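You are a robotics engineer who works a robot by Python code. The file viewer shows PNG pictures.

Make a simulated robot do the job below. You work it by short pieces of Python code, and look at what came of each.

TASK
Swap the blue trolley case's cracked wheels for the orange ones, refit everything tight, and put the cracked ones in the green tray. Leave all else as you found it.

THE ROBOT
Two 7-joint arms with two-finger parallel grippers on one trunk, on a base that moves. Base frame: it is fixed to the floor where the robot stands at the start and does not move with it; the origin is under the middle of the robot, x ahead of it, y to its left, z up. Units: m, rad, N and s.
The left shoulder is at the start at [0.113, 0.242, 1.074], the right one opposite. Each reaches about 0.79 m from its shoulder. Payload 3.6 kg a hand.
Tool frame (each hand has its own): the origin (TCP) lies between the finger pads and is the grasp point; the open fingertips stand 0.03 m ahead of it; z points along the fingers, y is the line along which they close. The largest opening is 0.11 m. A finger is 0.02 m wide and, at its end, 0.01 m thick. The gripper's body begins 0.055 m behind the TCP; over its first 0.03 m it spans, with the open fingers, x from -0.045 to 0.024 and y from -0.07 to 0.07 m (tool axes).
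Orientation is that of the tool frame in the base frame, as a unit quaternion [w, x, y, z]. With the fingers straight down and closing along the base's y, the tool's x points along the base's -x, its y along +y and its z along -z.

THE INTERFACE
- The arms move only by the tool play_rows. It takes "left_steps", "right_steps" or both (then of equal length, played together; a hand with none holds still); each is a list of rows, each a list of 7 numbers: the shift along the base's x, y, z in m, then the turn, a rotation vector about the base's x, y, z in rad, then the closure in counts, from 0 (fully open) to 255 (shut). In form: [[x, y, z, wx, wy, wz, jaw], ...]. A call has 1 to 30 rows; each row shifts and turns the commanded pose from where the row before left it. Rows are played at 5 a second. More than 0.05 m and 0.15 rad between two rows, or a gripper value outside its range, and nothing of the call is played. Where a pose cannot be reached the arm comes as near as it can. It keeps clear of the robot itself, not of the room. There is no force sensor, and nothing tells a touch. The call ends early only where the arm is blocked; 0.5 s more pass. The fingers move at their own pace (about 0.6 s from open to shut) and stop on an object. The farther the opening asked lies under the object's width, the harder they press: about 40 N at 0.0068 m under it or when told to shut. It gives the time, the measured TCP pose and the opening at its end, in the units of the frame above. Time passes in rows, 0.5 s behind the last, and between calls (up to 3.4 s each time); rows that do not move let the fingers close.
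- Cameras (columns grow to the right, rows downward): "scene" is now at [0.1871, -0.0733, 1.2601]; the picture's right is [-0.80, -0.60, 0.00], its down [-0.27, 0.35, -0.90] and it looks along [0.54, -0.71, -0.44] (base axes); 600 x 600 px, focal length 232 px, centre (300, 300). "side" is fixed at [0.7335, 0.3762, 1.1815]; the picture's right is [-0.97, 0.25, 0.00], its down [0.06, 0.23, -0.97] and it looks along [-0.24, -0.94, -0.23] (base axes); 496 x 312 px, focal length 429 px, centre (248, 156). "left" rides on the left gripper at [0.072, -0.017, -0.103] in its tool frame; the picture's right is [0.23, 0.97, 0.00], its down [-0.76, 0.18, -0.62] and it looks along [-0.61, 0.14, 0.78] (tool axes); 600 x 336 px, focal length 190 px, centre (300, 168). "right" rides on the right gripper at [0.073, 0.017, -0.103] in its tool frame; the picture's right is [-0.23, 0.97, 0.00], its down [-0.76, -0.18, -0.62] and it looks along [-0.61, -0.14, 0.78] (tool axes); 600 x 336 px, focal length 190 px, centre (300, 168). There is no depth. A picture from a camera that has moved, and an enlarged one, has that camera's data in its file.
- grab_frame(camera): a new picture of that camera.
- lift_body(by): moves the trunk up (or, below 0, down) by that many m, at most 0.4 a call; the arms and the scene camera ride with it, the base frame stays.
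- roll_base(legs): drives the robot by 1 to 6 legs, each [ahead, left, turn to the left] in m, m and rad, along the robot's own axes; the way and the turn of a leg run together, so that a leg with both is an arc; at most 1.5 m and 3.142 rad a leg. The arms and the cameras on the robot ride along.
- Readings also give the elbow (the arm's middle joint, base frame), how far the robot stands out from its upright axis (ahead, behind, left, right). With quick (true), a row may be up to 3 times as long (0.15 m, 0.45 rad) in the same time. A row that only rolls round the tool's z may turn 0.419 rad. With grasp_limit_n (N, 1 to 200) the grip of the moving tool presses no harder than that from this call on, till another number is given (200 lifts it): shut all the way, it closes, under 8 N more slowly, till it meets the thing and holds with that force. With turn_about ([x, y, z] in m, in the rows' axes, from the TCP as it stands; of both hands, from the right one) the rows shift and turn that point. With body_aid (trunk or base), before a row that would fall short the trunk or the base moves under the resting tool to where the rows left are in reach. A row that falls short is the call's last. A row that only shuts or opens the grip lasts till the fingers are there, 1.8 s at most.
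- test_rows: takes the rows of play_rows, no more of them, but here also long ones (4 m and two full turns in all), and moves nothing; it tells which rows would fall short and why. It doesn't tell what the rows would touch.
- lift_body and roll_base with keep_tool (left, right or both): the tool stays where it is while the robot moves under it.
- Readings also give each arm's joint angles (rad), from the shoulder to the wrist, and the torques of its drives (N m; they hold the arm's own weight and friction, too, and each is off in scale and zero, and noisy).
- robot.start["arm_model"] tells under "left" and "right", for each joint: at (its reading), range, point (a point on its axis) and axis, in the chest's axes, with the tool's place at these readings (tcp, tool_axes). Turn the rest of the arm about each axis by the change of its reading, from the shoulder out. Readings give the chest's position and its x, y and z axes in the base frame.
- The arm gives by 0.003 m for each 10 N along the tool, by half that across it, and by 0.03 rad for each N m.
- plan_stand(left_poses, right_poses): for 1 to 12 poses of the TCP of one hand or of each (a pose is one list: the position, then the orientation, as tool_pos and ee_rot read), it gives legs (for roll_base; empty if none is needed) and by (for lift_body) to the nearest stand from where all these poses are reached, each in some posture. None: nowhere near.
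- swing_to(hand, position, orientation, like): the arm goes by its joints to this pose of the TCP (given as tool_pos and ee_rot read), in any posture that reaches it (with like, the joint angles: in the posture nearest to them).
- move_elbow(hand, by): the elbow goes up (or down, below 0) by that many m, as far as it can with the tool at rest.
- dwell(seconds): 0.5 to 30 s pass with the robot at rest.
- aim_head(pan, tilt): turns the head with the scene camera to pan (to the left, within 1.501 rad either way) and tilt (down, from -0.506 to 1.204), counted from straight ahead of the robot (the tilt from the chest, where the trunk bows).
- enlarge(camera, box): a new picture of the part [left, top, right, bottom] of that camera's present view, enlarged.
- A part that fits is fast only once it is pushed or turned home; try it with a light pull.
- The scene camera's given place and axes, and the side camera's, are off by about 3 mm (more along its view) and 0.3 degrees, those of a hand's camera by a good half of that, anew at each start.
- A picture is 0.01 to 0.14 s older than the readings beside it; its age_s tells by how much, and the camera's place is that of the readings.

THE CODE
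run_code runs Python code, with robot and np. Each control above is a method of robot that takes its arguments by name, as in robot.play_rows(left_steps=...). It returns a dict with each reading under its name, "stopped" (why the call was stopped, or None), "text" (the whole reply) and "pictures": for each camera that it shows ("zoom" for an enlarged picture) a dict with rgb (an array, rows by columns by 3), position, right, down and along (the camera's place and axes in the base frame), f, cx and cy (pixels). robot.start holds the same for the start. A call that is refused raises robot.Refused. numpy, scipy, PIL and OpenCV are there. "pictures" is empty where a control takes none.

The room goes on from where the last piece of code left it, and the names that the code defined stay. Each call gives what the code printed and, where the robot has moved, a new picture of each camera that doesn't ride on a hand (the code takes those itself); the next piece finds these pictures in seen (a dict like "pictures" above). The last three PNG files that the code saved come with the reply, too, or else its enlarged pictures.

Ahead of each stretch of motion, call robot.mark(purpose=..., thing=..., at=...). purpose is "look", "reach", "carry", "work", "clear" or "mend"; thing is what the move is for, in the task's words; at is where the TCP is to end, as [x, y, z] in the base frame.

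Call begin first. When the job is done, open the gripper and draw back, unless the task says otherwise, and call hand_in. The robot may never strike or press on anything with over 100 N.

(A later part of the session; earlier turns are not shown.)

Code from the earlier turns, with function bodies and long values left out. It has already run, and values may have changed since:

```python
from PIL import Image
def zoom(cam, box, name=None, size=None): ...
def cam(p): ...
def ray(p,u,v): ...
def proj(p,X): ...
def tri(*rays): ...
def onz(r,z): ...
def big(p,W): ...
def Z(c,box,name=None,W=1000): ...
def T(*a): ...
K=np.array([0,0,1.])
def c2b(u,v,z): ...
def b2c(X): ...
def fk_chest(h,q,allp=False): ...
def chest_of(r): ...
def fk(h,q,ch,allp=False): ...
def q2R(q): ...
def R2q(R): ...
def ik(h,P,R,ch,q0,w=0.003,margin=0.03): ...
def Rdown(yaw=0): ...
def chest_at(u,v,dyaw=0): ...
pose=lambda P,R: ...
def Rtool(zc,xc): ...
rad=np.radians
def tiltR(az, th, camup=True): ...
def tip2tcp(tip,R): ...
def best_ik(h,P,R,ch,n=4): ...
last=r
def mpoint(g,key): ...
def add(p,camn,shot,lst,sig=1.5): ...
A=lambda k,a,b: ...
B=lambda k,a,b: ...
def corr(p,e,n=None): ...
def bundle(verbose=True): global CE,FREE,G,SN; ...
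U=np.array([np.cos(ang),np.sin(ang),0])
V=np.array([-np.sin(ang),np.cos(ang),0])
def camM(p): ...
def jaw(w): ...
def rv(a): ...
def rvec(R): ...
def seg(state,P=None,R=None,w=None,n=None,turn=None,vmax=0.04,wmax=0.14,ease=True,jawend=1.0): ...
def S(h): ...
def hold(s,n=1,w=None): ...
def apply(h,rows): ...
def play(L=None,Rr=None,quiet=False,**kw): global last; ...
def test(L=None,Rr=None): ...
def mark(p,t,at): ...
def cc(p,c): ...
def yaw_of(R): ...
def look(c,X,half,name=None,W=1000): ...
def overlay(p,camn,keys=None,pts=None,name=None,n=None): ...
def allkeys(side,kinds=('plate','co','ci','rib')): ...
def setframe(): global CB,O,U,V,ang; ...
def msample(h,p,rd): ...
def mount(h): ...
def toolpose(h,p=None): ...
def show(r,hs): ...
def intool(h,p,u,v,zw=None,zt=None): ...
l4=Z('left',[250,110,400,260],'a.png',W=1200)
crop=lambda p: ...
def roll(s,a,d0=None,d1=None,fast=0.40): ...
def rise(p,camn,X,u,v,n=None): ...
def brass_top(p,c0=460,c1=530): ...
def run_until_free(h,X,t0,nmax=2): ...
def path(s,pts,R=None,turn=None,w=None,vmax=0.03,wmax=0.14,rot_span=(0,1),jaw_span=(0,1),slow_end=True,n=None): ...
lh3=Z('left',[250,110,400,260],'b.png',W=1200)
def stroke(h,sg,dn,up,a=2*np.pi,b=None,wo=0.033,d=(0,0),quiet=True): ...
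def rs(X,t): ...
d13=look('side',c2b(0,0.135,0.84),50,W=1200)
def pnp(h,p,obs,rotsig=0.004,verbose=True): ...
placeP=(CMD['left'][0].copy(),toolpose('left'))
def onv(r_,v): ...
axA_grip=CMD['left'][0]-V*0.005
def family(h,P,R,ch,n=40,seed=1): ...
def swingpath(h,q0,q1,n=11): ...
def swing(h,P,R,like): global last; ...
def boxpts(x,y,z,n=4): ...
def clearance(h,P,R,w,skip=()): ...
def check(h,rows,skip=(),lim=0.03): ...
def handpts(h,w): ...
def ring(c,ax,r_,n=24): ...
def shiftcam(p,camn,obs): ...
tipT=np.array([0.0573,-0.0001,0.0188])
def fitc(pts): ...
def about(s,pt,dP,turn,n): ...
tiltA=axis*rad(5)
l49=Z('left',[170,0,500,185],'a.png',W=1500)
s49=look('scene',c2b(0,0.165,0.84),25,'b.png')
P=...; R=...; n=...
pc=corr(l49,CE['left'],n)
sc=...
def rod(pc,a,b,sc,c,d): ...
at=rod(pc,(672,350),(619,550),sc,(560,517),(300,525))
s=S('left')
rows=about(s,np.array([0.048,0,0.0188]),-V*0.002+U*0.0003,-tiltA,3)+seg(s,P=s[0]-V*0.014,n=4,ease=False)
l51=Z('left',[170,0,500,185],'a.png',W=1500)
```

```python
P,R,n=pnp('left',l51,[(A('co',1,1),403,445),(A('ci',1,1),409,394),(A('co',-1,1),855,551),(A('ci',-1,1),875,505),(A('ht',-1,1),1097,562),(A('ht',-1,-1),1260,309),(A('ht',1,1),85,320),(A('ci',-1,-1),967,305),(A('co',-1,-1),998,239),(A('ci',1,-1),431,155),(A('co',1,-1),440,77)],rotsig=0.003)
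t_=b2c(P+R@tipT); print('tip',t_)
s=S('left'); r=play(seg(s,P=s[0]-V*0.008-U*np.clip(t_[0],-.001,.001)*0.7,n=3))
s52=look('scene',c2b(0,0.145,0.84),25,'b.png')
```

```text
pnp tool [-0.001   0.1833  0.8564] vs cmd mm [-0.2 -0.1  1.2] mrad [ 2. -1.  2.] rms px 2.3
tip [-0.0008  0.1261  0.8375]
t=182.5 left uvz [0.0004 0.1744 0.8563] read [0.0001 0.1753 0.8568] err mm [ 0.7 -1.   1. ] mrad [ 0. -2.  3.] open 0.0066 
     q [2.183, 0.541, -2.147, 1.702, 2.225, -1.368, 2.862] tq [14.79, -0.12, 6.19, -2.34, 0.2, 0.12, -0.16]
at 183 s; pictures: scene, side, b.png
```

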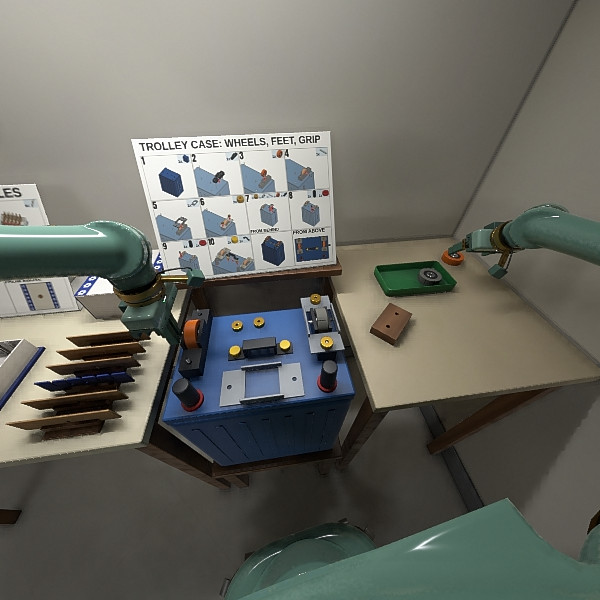

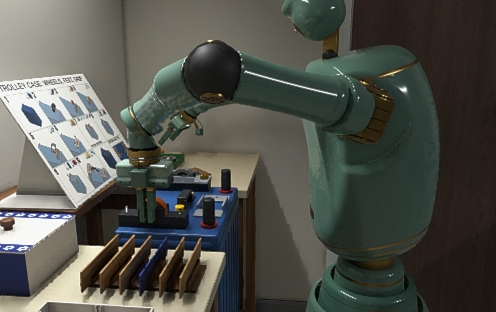

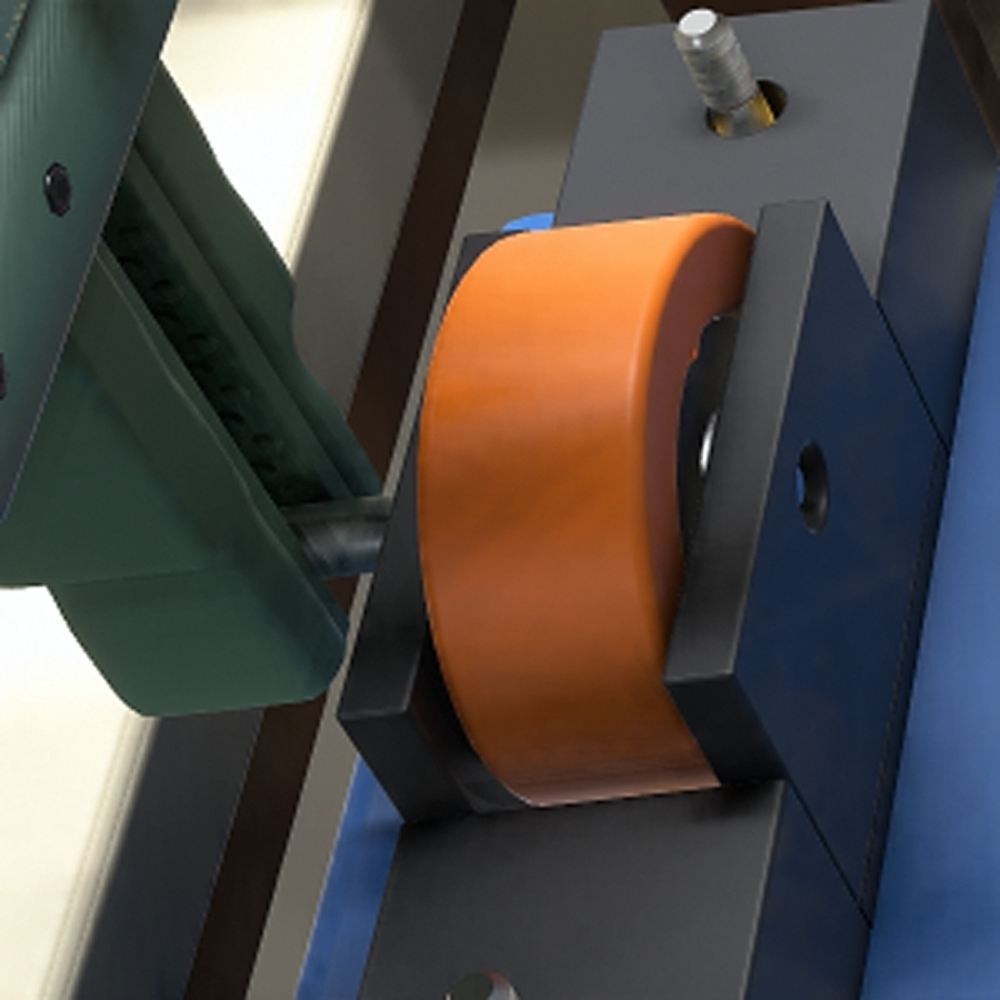

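```python
s=S('left'); r=play(seg(s,P=s[0]-V*0.0110,n=4))
l53=Z('left',[170,0,500,185],'a.png',W=1500); s53=look('scene',c2b(0,0.135,0.84),25,'b.png')
```

```text
t=183.6 left uvz [-0.0016  0.1639  0.8577] read [-0.0005  0.1633  0.8571] err mm [-1.3 -0.4  2.4] mrad [ 0. -2.  2.] open 0.0066 
     q [2.182, 0.513, -2.142, 1.698, 2.229, -1.365, 2.883] tq [14.67, -0.27, 6.11, -2.49, 0.16, 0.33, -0.12]
at 184 s; pictures: scene, side, a.png, b.png
```

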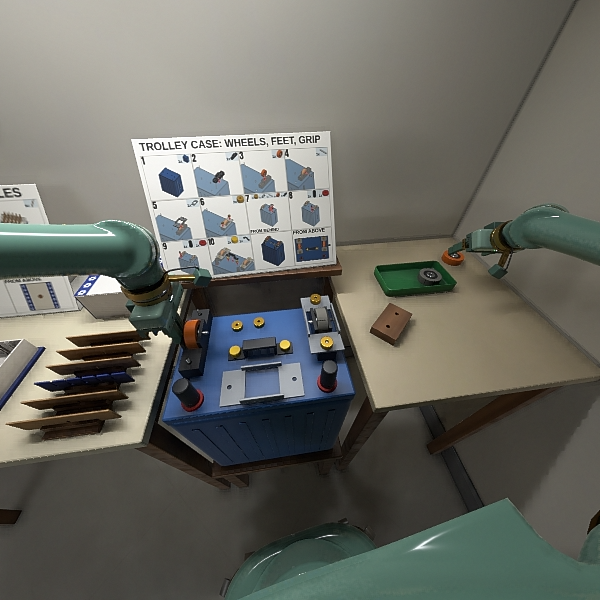

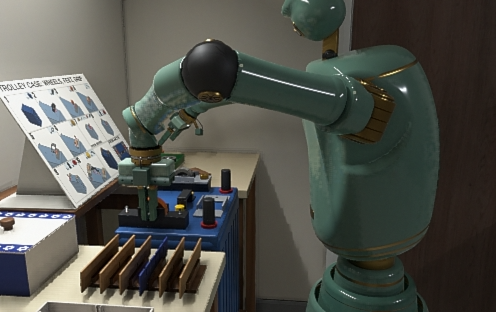

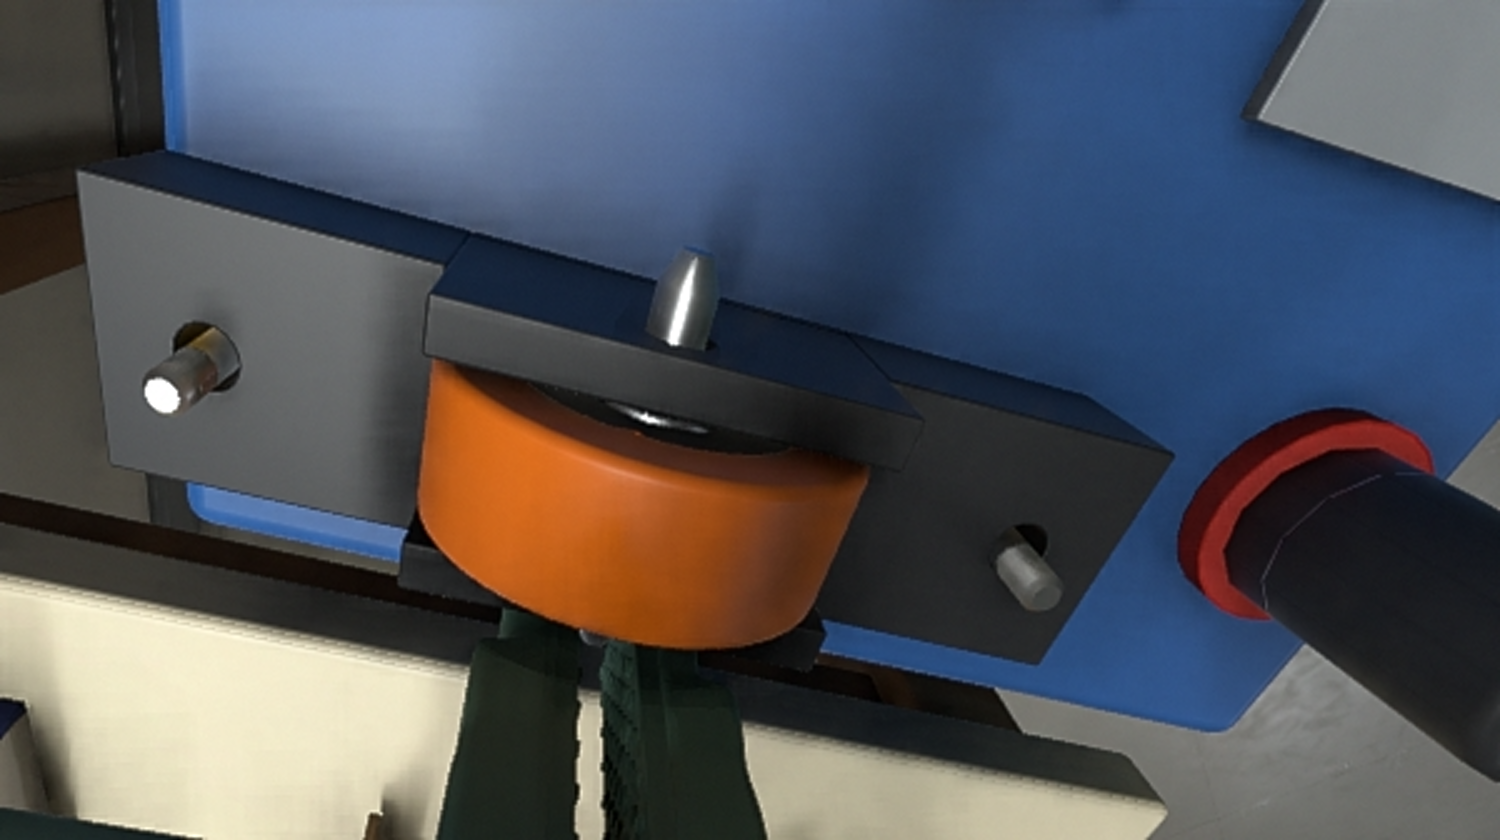

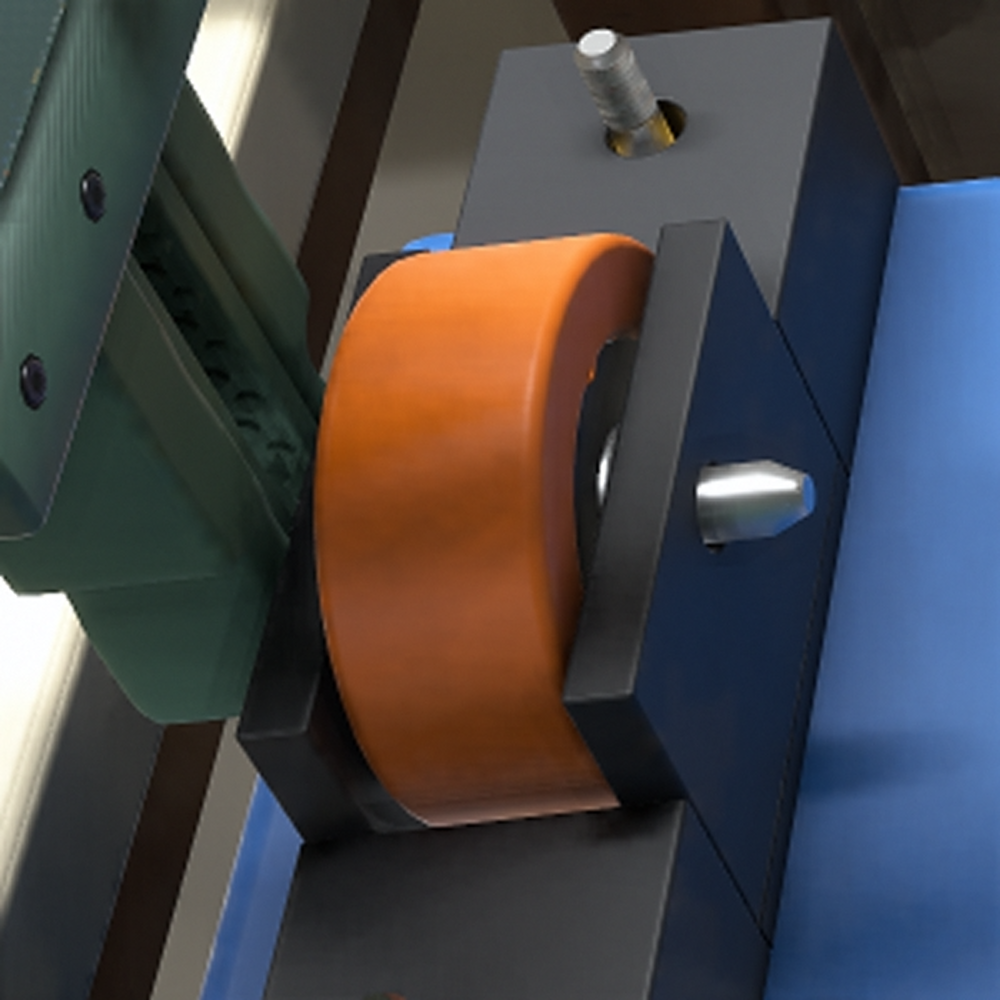

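```python
P,R,n=pnp('left',l53,[(A('co',1,1),398,585),(A('co',-1,1),810,670),(A('ci',-1,1),826,631),(A('ht',-1,1),1035,664),(A('ht',-1,-1),1174,455),(A('ht',1,1),111,463),(A('ht',1,-1),78,170),(A('ci',-1,-1),900,470),(A('co',-1,-1),923,420),(A('ci',1,-1),424,353),(A('co',1,-1),429,294)],rotsig=0.003)
pc=corr(l53,CE['left'],n); print('tip',b2c(P+R@tipT),b2c(onz(ray(pc,699,250),0.8378)),'nominal',G['hv']-G['al'])
print('studs in housing frame',b2c(onz(ray(pc,162,396),G['zs'])),b2c(onz(ray(pc,1043,594),G['zs'])))
print('plate corner',b2c(onz(ray(pc,1257,118),0.805)))
```

```text
pnp tool [0.0003 0.1637 0.8569] vs cmd mm [ 0.6 -0.7  1.6] mrad [ 1. -2.  1.] rms px 2.1
tip [0.0005 0.1064 0.838 ] [0.0006 0.1062 0.8378] nominal 0.10688405977531298
studs in housing frame [0.0629 0.1364 0.8445] [-0.0608  0.1358  0.8445]
plate corner [-0.0764  0.076   0.805 ]
at 184 s; pictures: none, as the robot has not moved
```

```python
s=S('left'); r=play(seg(s,P=s[0]+V*0.0013-K*0.0005,n=1)+hold(s,1)+hold(s,1,w=0.02),quiet=True)
mark('reach','plate of the left wheel housing',placeP[0])
p=b2c(s[0]); q=b2c(placeP[0])
rows=path(s,[c2b(p[0],p[1]+0.004,0.90),c2b(-0.02,0.13,0.925),c2b(-0.10,0.015,0.915),c2b(q[0],q[1],0.89),c2b(q[0],q[1],0.86)],w=0.079,jaw_span=(0.25,0.7),vmax=0.04)
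t=test(rows); print(t,check('left',rows)); assert t.startswith('every')
r=play(rows)
l54=Z('left',[200,10,440,200],'a.png',W=1200); s54=look('scene',c2b(0,0.135,0.84),35,'b.png'); d54=look('side',c2b(0,0.135,0.84),45,'c.png')
```

```text
every row is in reach {'hA': (0.002, 0), 'handle': (0.011, 8)}
t=186.8 left uvz [-0.1107 -0.0001  0.8618] read [-0.1093 -0.0009  0.8618] err mm [-0.7 -0.1  1.8] mrad [2. 1. 3.] open 0.0786 
     q [2.58, -0.098, -2.375, 1.953, 2.498, -0.777, 3.014] tq [12.01, 4.4, 2.77, -3.81, -0.01, 0.1, -0.18]
at 187 s; pictures: scene, side, a.png, b.png, c.png
```

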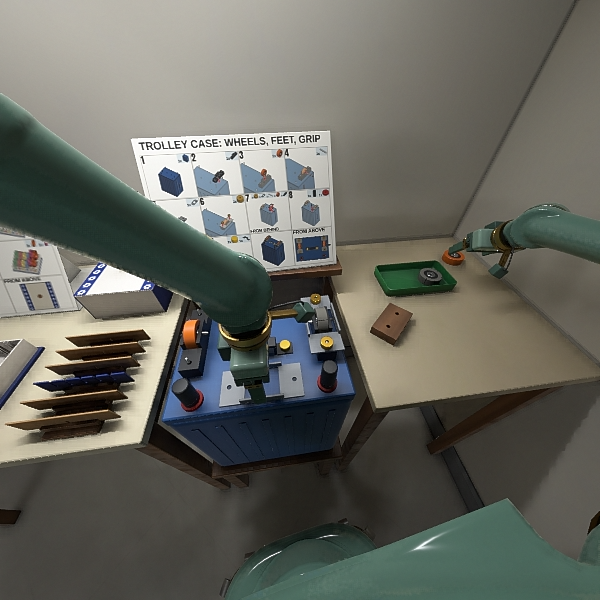

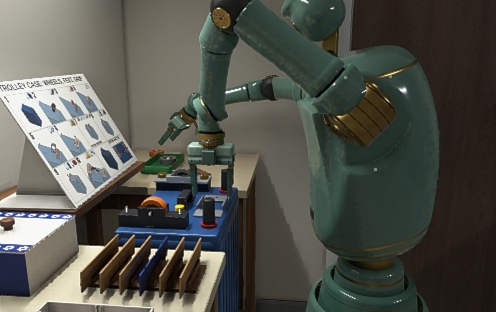

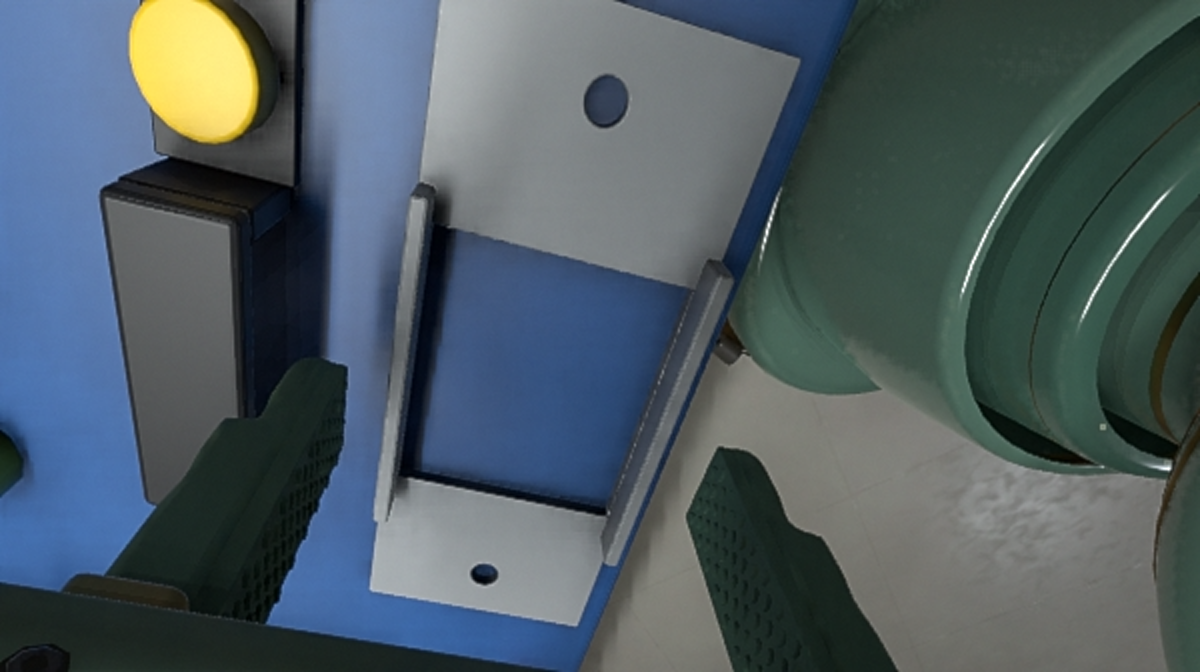

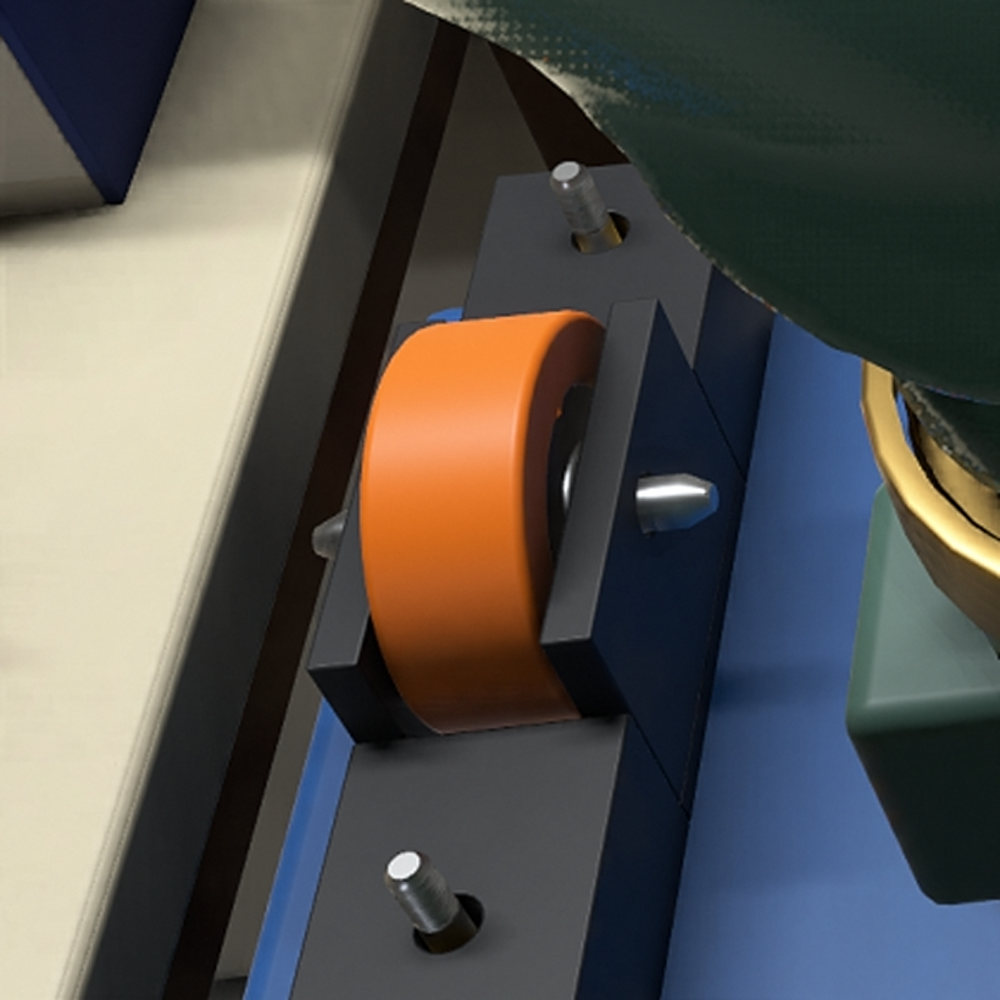

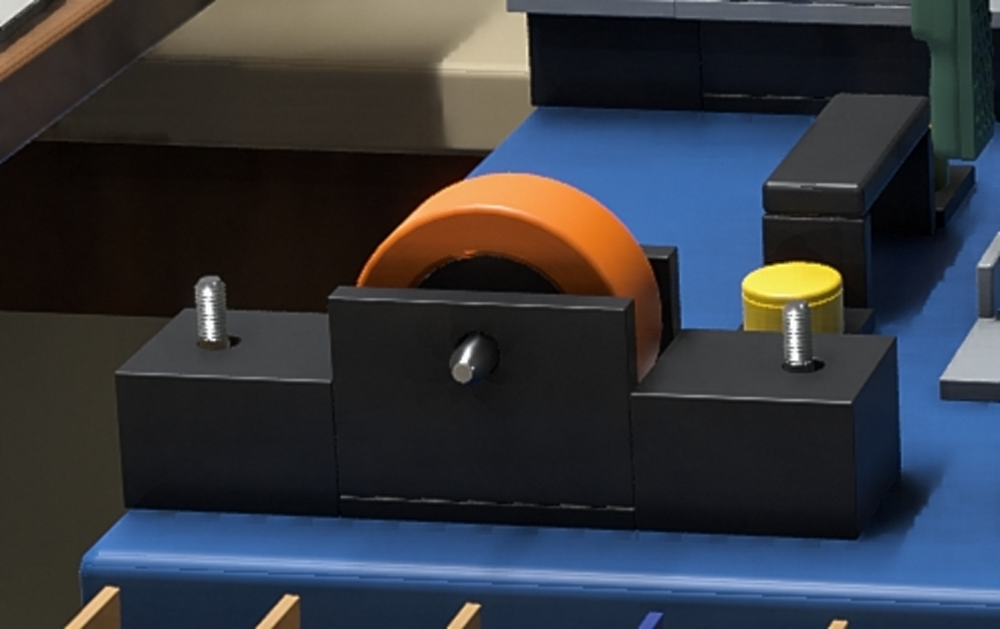

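```python
s=S('left'); r=play(seg(s,P=placeP[0],vmax=0.014))
r=play(hold(s,1,w=0.058),grasp_limit_n=25); assert 0.065<last['left_opening']<0.069
l55=Z('left',[200,10,440,200],'b.png',W=1200)
mark('carry','plate of the left wheel housing',c2b(0,0.135,0.864))
rows=path(s,[c2b(-0.11,0,0.895),c2b(-0.10,0.015,0.917),c2b(-0.03,0.10,0.924),c2b(0.0008,0.1365,0.918)],turn=[0,0,-np.pi/2],rot_span=(0.2,0.92),vmax=0.03,slow_end=False)
rows+=seg(s,P=c2b(0.0008,0.1365,0.881),vmax=0.014)
r=play(rows)
l56=Z('left',[200,10,440,200],'a.png',W=1200); d56=look('side',c2b(0,0.135,0.84),50,'c.png',W=1200)
```

```text
t=187.6 left uvz [-0.1095 -0.0011  0.8349] read [-0.1092 -0.0021  0.8348] err mm [ 0.5 -1.1  2.4] mrad [3. 1. 2.] open 0.0786 
     q [2.525, -0.143, -2.419, 1.937, 2.435, -0.705, 3.026] tq [12.7, 5.39, 2.86, -3.21, -0.03, 0.07, -0.13]
t=188.4 left uvz [-0.1096 -0.0012  0.8348] read [-0.1092 -0.0022  0.8347] err mm [ 0.4 -1.2  2.3] mrad [4. 2. 2.] open 0.0672 
     q [2.525, -0.143, -2.417, 1.937, 2.436, -0.709, 3.026] tq [12.42, 5.54, 2.92, -3.8, 0.07, 0.0, -0.12]
t=192.8 left uvz [-0.0019  0.137   0.8829] read [-0.0004  0.1375  0.8833] err mm [-2.7  0.5  1.9] mrad [5. 2. 2.] open 0.0672 
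     q [2.182, 0.48, -2.035, 1.693, 2.281, -1.487, 1.414] tq [15.16, 0.78, 6.47, -2.47, 0.04, 0.09, -0.22]
at 193 s; pictures: scene, side, b.png, a.png, c.png
```

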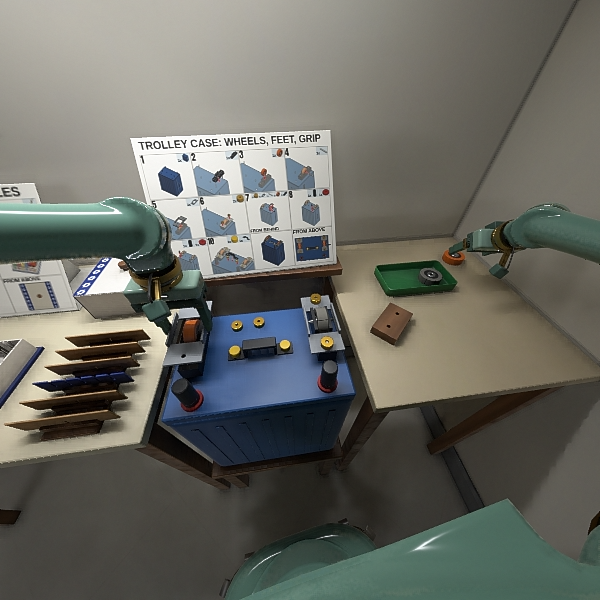

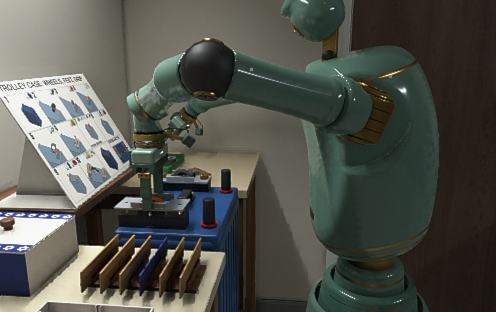

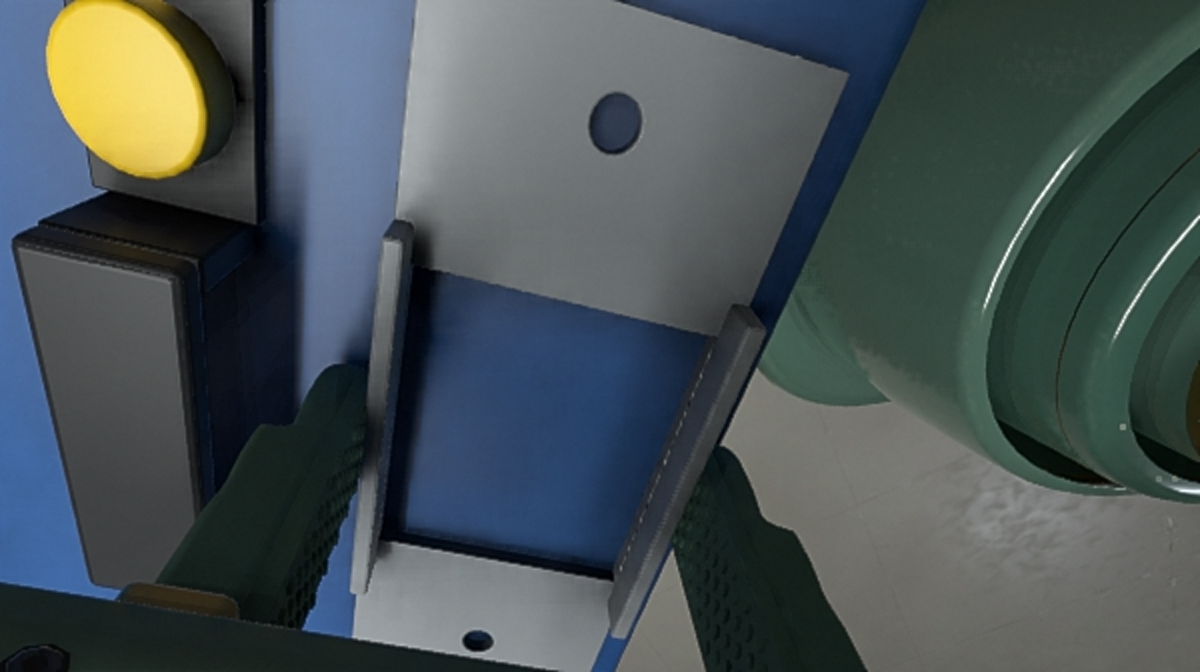

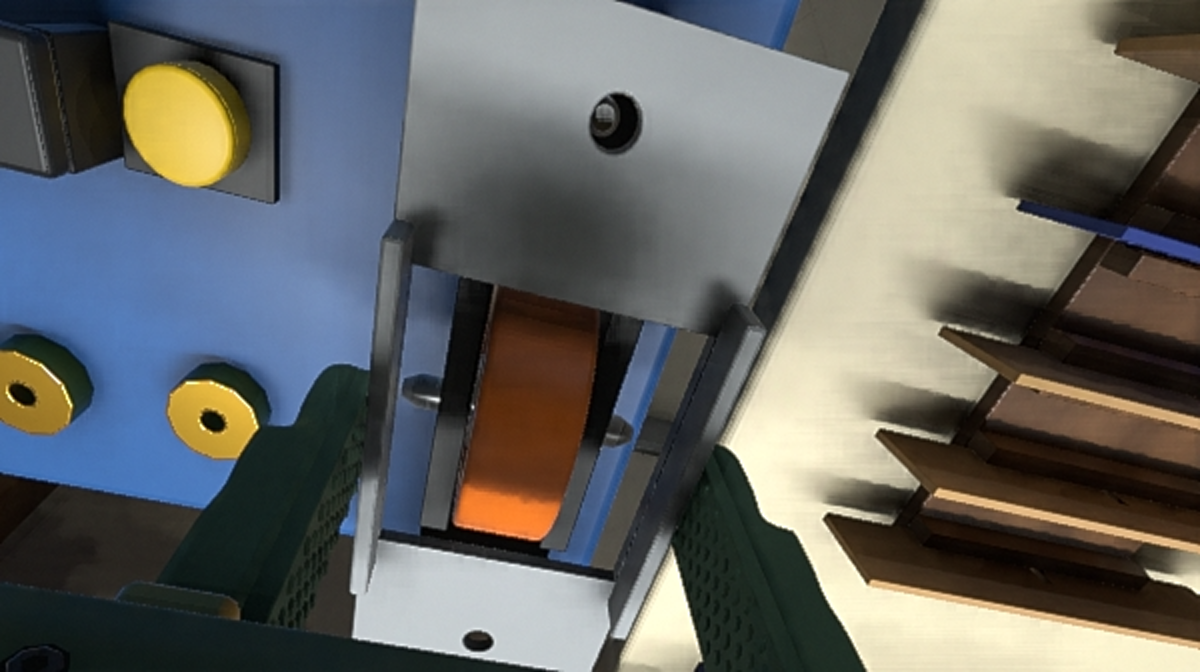

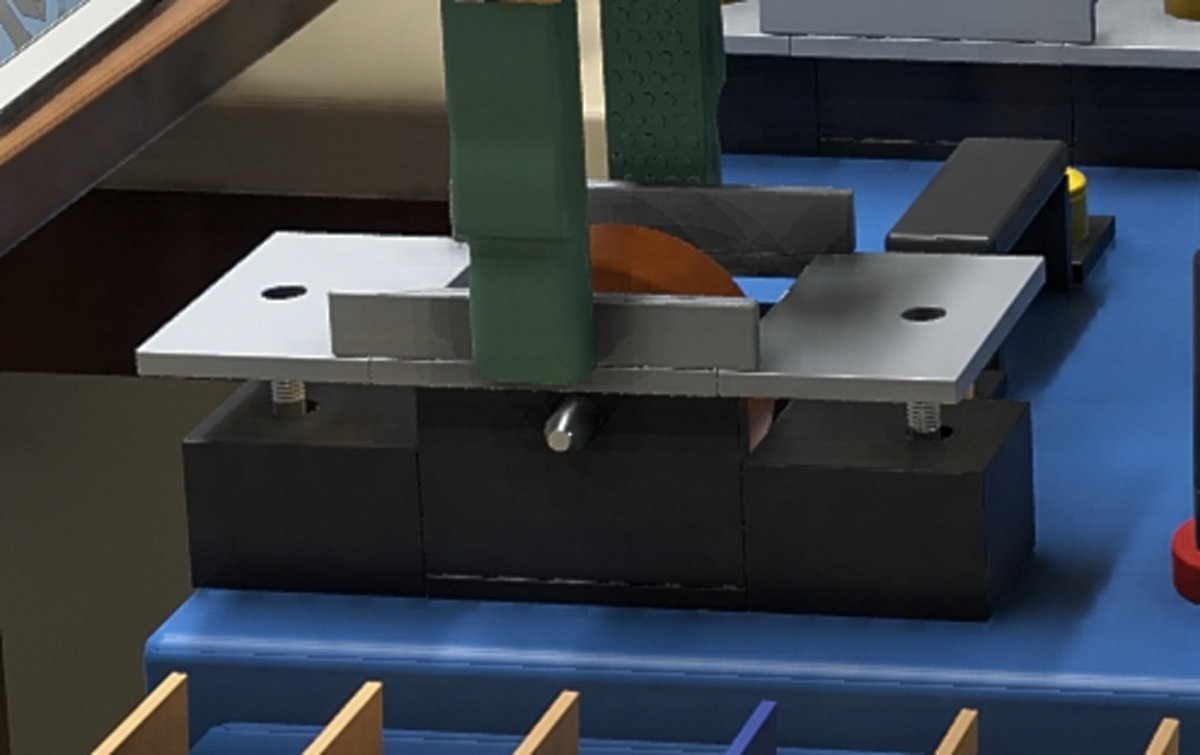

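```python
pc=cc(l56,'left'); cs=cc(d56,'side')
h0,e0=tri(ray(pc,615,123),ray(cs,923,314)); h1,e1=tri(ray(pc,478,641),ray(cs,284,292)); print(b2c(h0),e0,b2c(h1),e1)
zt=(h0[2]+h1[2])/2
st0=onz(ray(pc,604,117),G['zs']); hh=onz(ray(pc,615,123),zt); print('stud by hand cam',b2c(st0),'hole',b2c(hh),'far hole',b2c(onz(ray(pc,478,641),zt)))
print('axle tips',b2c(onz(ray(pc,402,388),0.8375)),b2c(onz(ray(pc,633,434),0.8375)))
print('side u of holes',onv(ray(cs,923,314),0.1365),onv(ray(cs,284,292),0.1365))
```

```text
[-0.0633  0.1368  0.855 ] [0.1, 0.1] [0.0603 0.1369 0.8545] [0.3, 0.3]
stud by hand cam [-0.0631  0.136   0.8445] hole [-0.0634  0.1368  0.8548] far hole [0.0596 0.1368 0.8548]
axle tips [-0.0011  0.1066  0.8375] [-0.0019  0.1629  0.8375]
side u of holes [-0.063   0.1365  0.8549] [0.0607 0.1365 0.8546]
at 193 s; pictures: none, as the robot has not moved
```

```python
mark('work','plate of the left wheel housing',c2b(0,0.135,0.863))
s=S('left'); r=play(seg(s,P=s[0]+U*0.0003-V*0.0009-K*0.002,n=1)+seg(s,P=s[0]-K*0.0095,n=3))
l57=Z('left',[200,10,440,200],'a.png',W=1200); d57=look('side',c2b(0,0.135,0.84),50,'c.png',W=1200)
```

```text
t=194.0 left uvz [0.0005 0.1349 0.8707] read [0.0009 0.1339 0.8712] err mm [-0.6 -0.7  1.2] mrad [ 5. -0.  3.] open 0.0672 
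     q [2.154, 0.469, -2.04, 1.682, 2.251, -1.464, 1.412] tq [15.39, 0.85, 6.38, -2.53, 0.02, 0.1, -0.07]
at 194 s; pictures: scene, side, a.png, c.png
```

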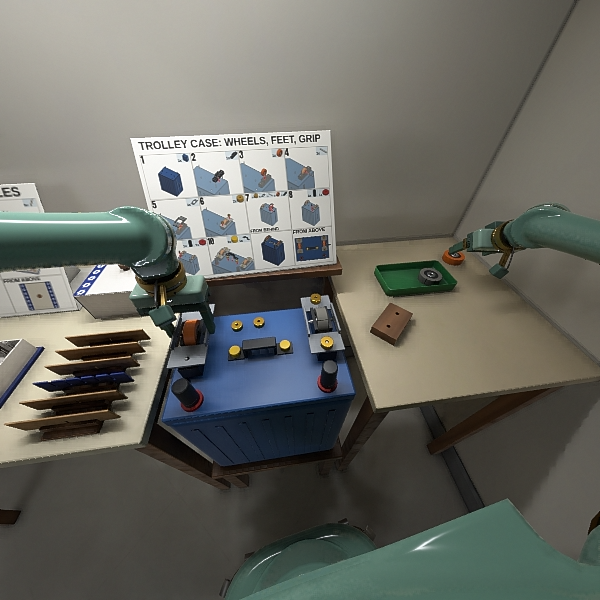

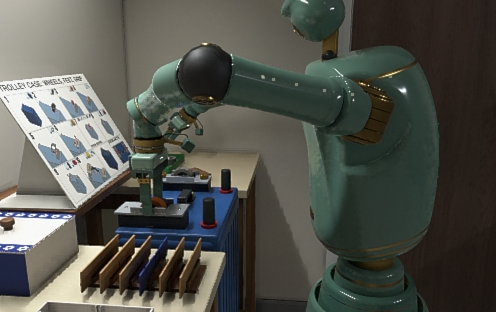

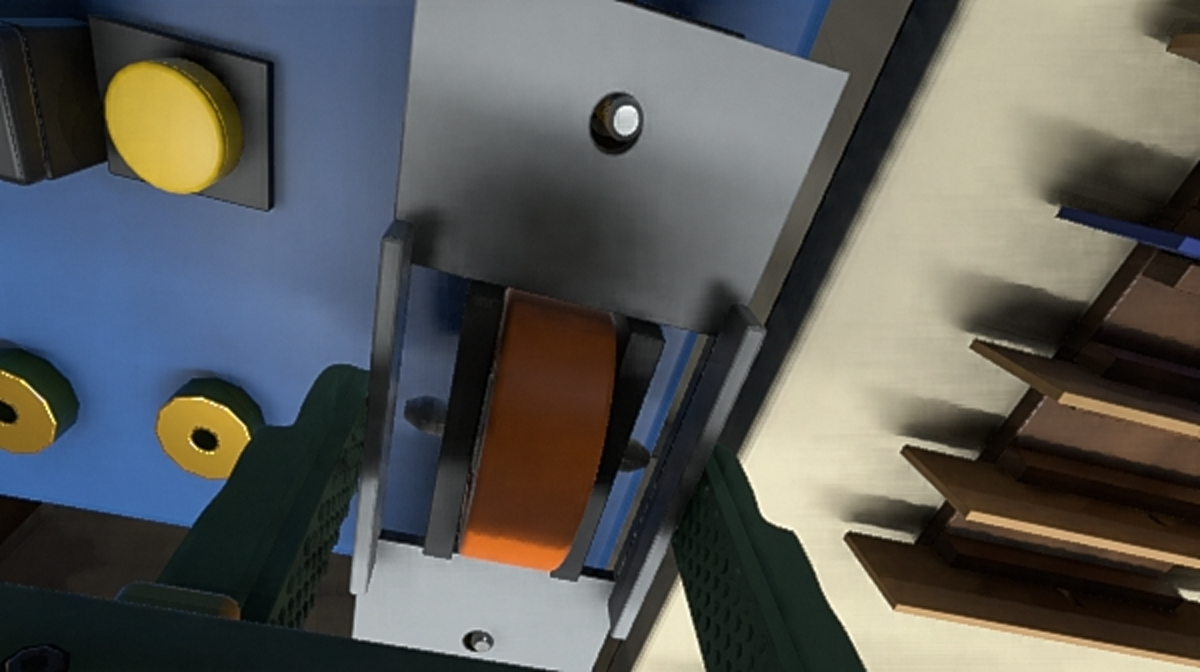

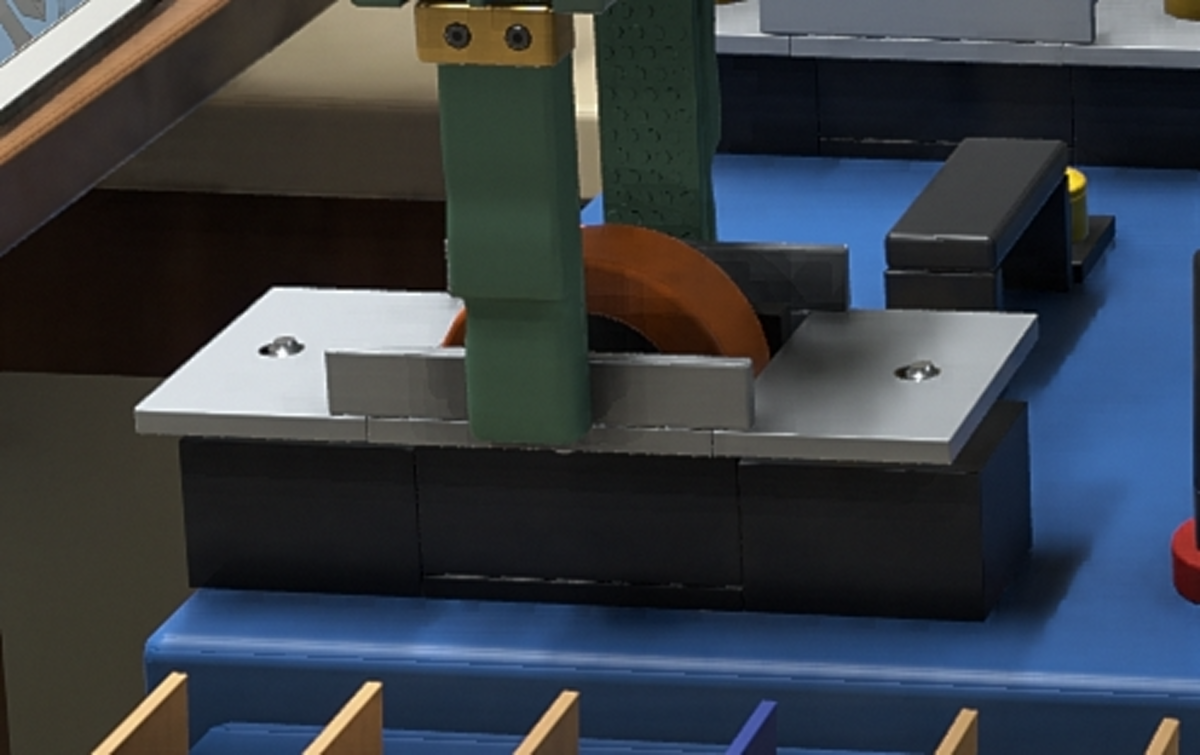

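```python
s=S('left'); r=play(seg(s,P=s[0]-U*0.0007+V*0.0006-K*0.0088,n=3))
d58=look('side',c2b(0,0.135,0.84),50,'c.png',W=1200)
mark('clear','plate of the left wheel housing',s[0]+K*0.04)
rows=hold(s,1,w=0.08); r=play(rows,quiet=True,grasp_limit_n=200)
nutT=np.array([0,0,0.0199])   # nut's top in the tool frame when gripped
n0=onz(ray(cc(lh3,'left'),491,140),G['zc']+0.0123); print(b2c(n0))
mark('reach','near nut of the left wheel housing',[*n0[:2],0.833])
p=b2c(s[0]); q=b2c(n0)
rows=path(s,[c2b(p[0],p[1],0.905),c2b(0.02,0.09,0.91),c2b(q[0],q[1]+.001,0.89),c2b(q[0],q[1]+.001,0.852)],R=Rdown(rad(75)),rot_span=(0.22,0.8),w=0.036,jaw_span=(0.3,0.7),vmax=0.03)
t=test(rows); print(t,check('left',rows)); assert t.startswith('every')
r=play(rows)
l59=Z('left',[250,80,400,230],'a.png',W=1200); s59=look('scene',c2b(0,0.135,0.84),40,'b.png')
```

```text
t=194.7 left uvz [-0.001   0.1347  0.8645] read [-0.0005  0.1352  0.8643] err mm [-1.4 -1.5  3.8] mrad [ 3. -3.  4.] open 0.0672 
     q [2.142, 0.471, -2.042, 1.686, 2.231, -1.452, 1.414] tq [13.64, 0.45, 5.5, -2.09, 0.2, -0.02, -0.21]
[0.0357 0.054  0.8135]
every row is in reach {'hA': (0.02, 1), 'case': (0.022, 17)}
t=199.4 left uvz [0.0367 0.0533 0.8551] read [0.0362 0.0538 0.8542] err mm [ 1.  -1.7  3.1] mrad [-0. -1.  3.] open 0.0366 
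     q [2.164, 0.134, -2.183, 1.393, 2.409, -1.307, 2.604] tq [16.8, 2.14, 5.28, -3.29, 0.01, 0.11, -0.11]
at 199 s; pictures: scene, side, c.png, a.png, b.png
```

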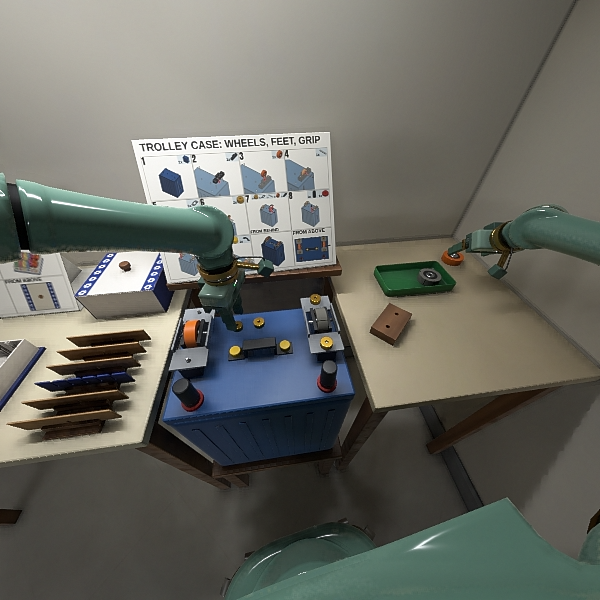

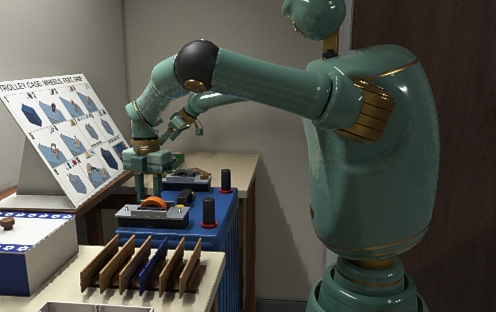

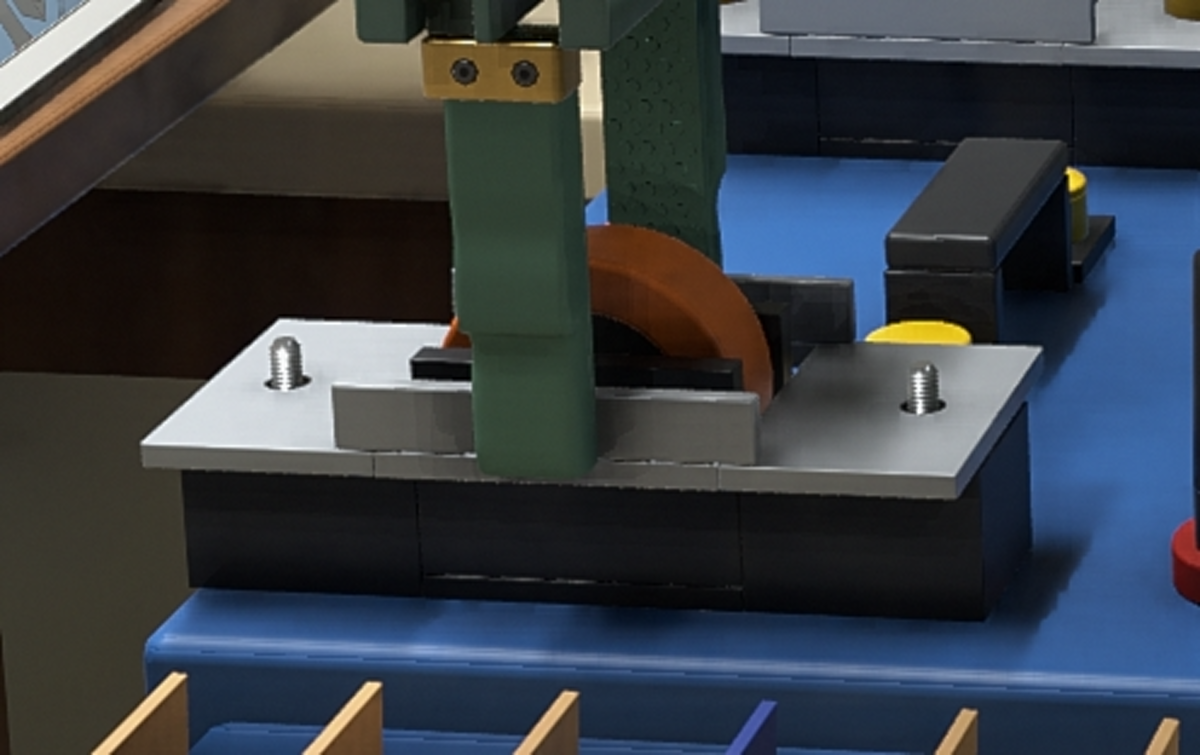

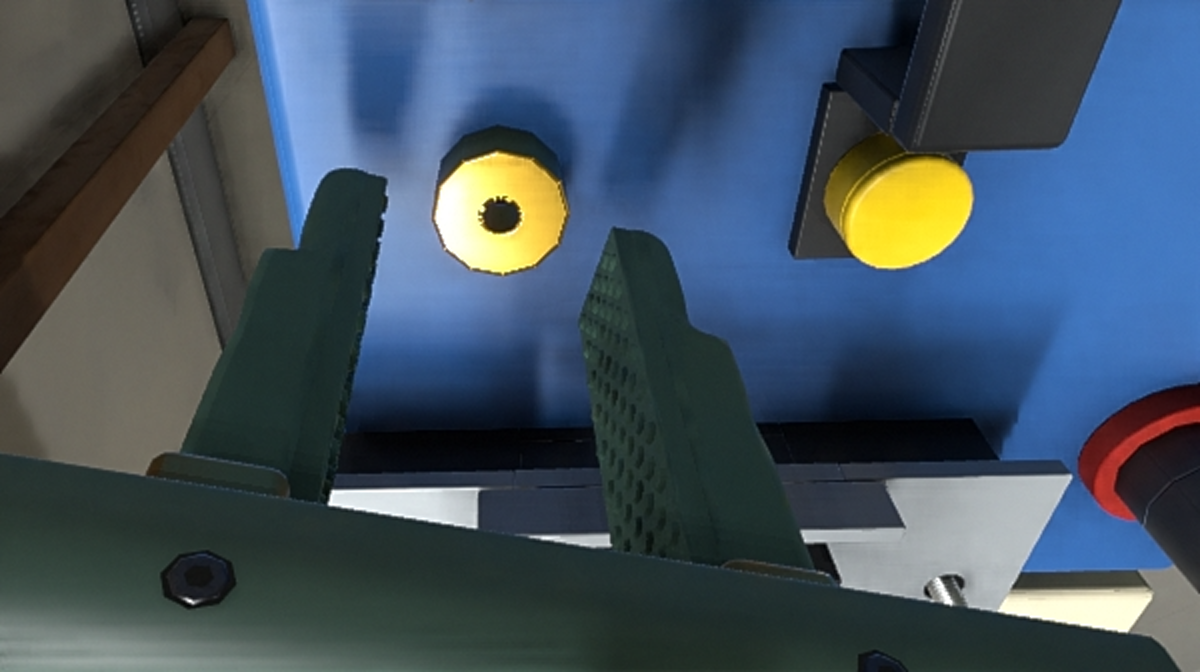

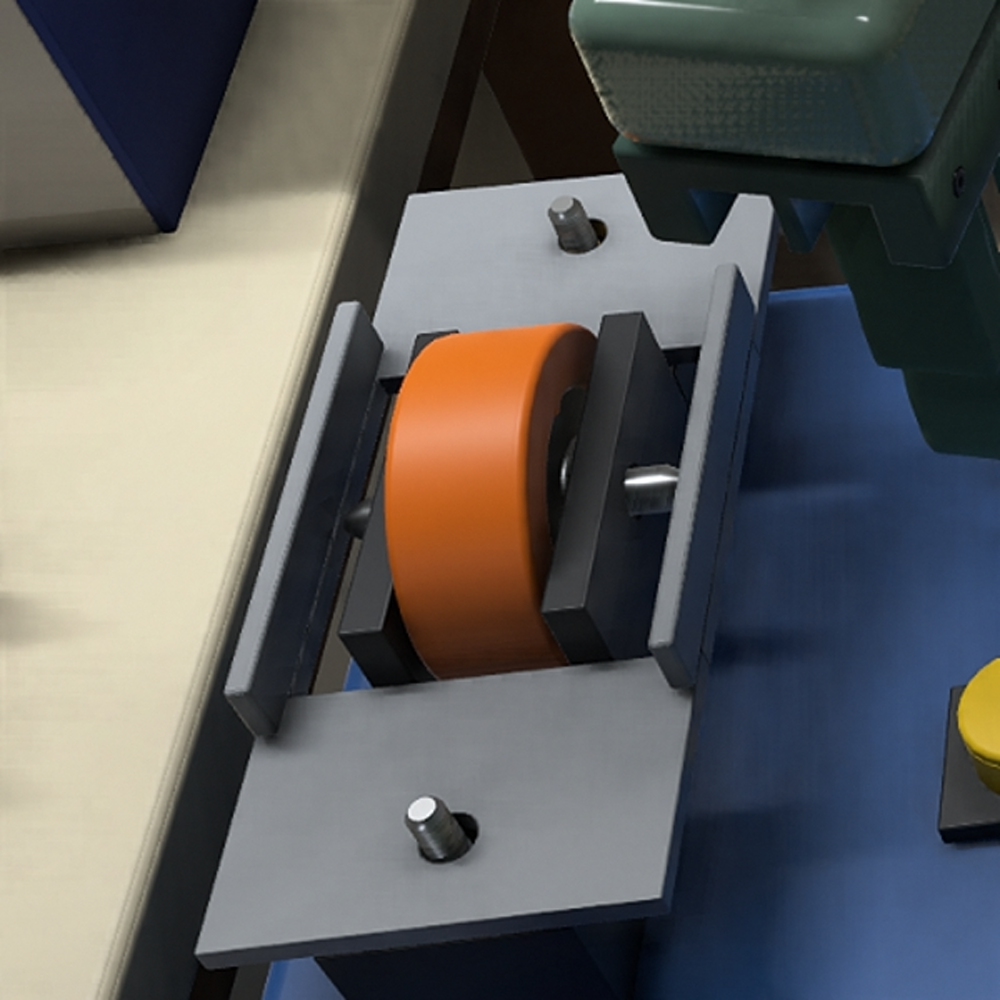

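```python
it,w_=intool('left',l59,500,215,zw=G['zc']+0.0123); print(it,w_, intool('left',l4,488,150,zt=0.0203)[0], intool('left',lh3,491,140,zt=0.020)[0])
R_=toolpose('left')[1]; d=R_@np.array([it[0],it[1],0]); d[2]=0
s=S('left'); r=play(seg(s,P=np.r_[(s[0]+d)[:2],0.8305],vmax=0.012))
l60=Z('left',[250,110,400,260],'a.png',W=1200)
d60=look('side',c2b(0,0.135,0.84),50,W=1200); Image.fromarray(np.vstack([d13['rgb'][300:520],d60['rgb'][300:520]])).save('c.png')
```

```text
[0.001  0.0017 0.0416] [0.0349 0.0528 0.8135] [-0.0015  0.      0.0203] [0.0007 0.     0.02  ]
t=200.1 left uvz [0.0332 0.0533 0.8331] read [0.0355 0.0543 0.8332] err mm [-0.6 -1.2  2.6] mrad [0. 0. 3.] open 0.0366 
     q [2.122, 0.127, -2.197, 1.389, 2.361, -1.269, 2.606] tq [16.48, 1.56, 5.33, -3.26, 0.08, 0.05, -0.16]
at 200 s; pictures: scene, side, a.png, c.png
```

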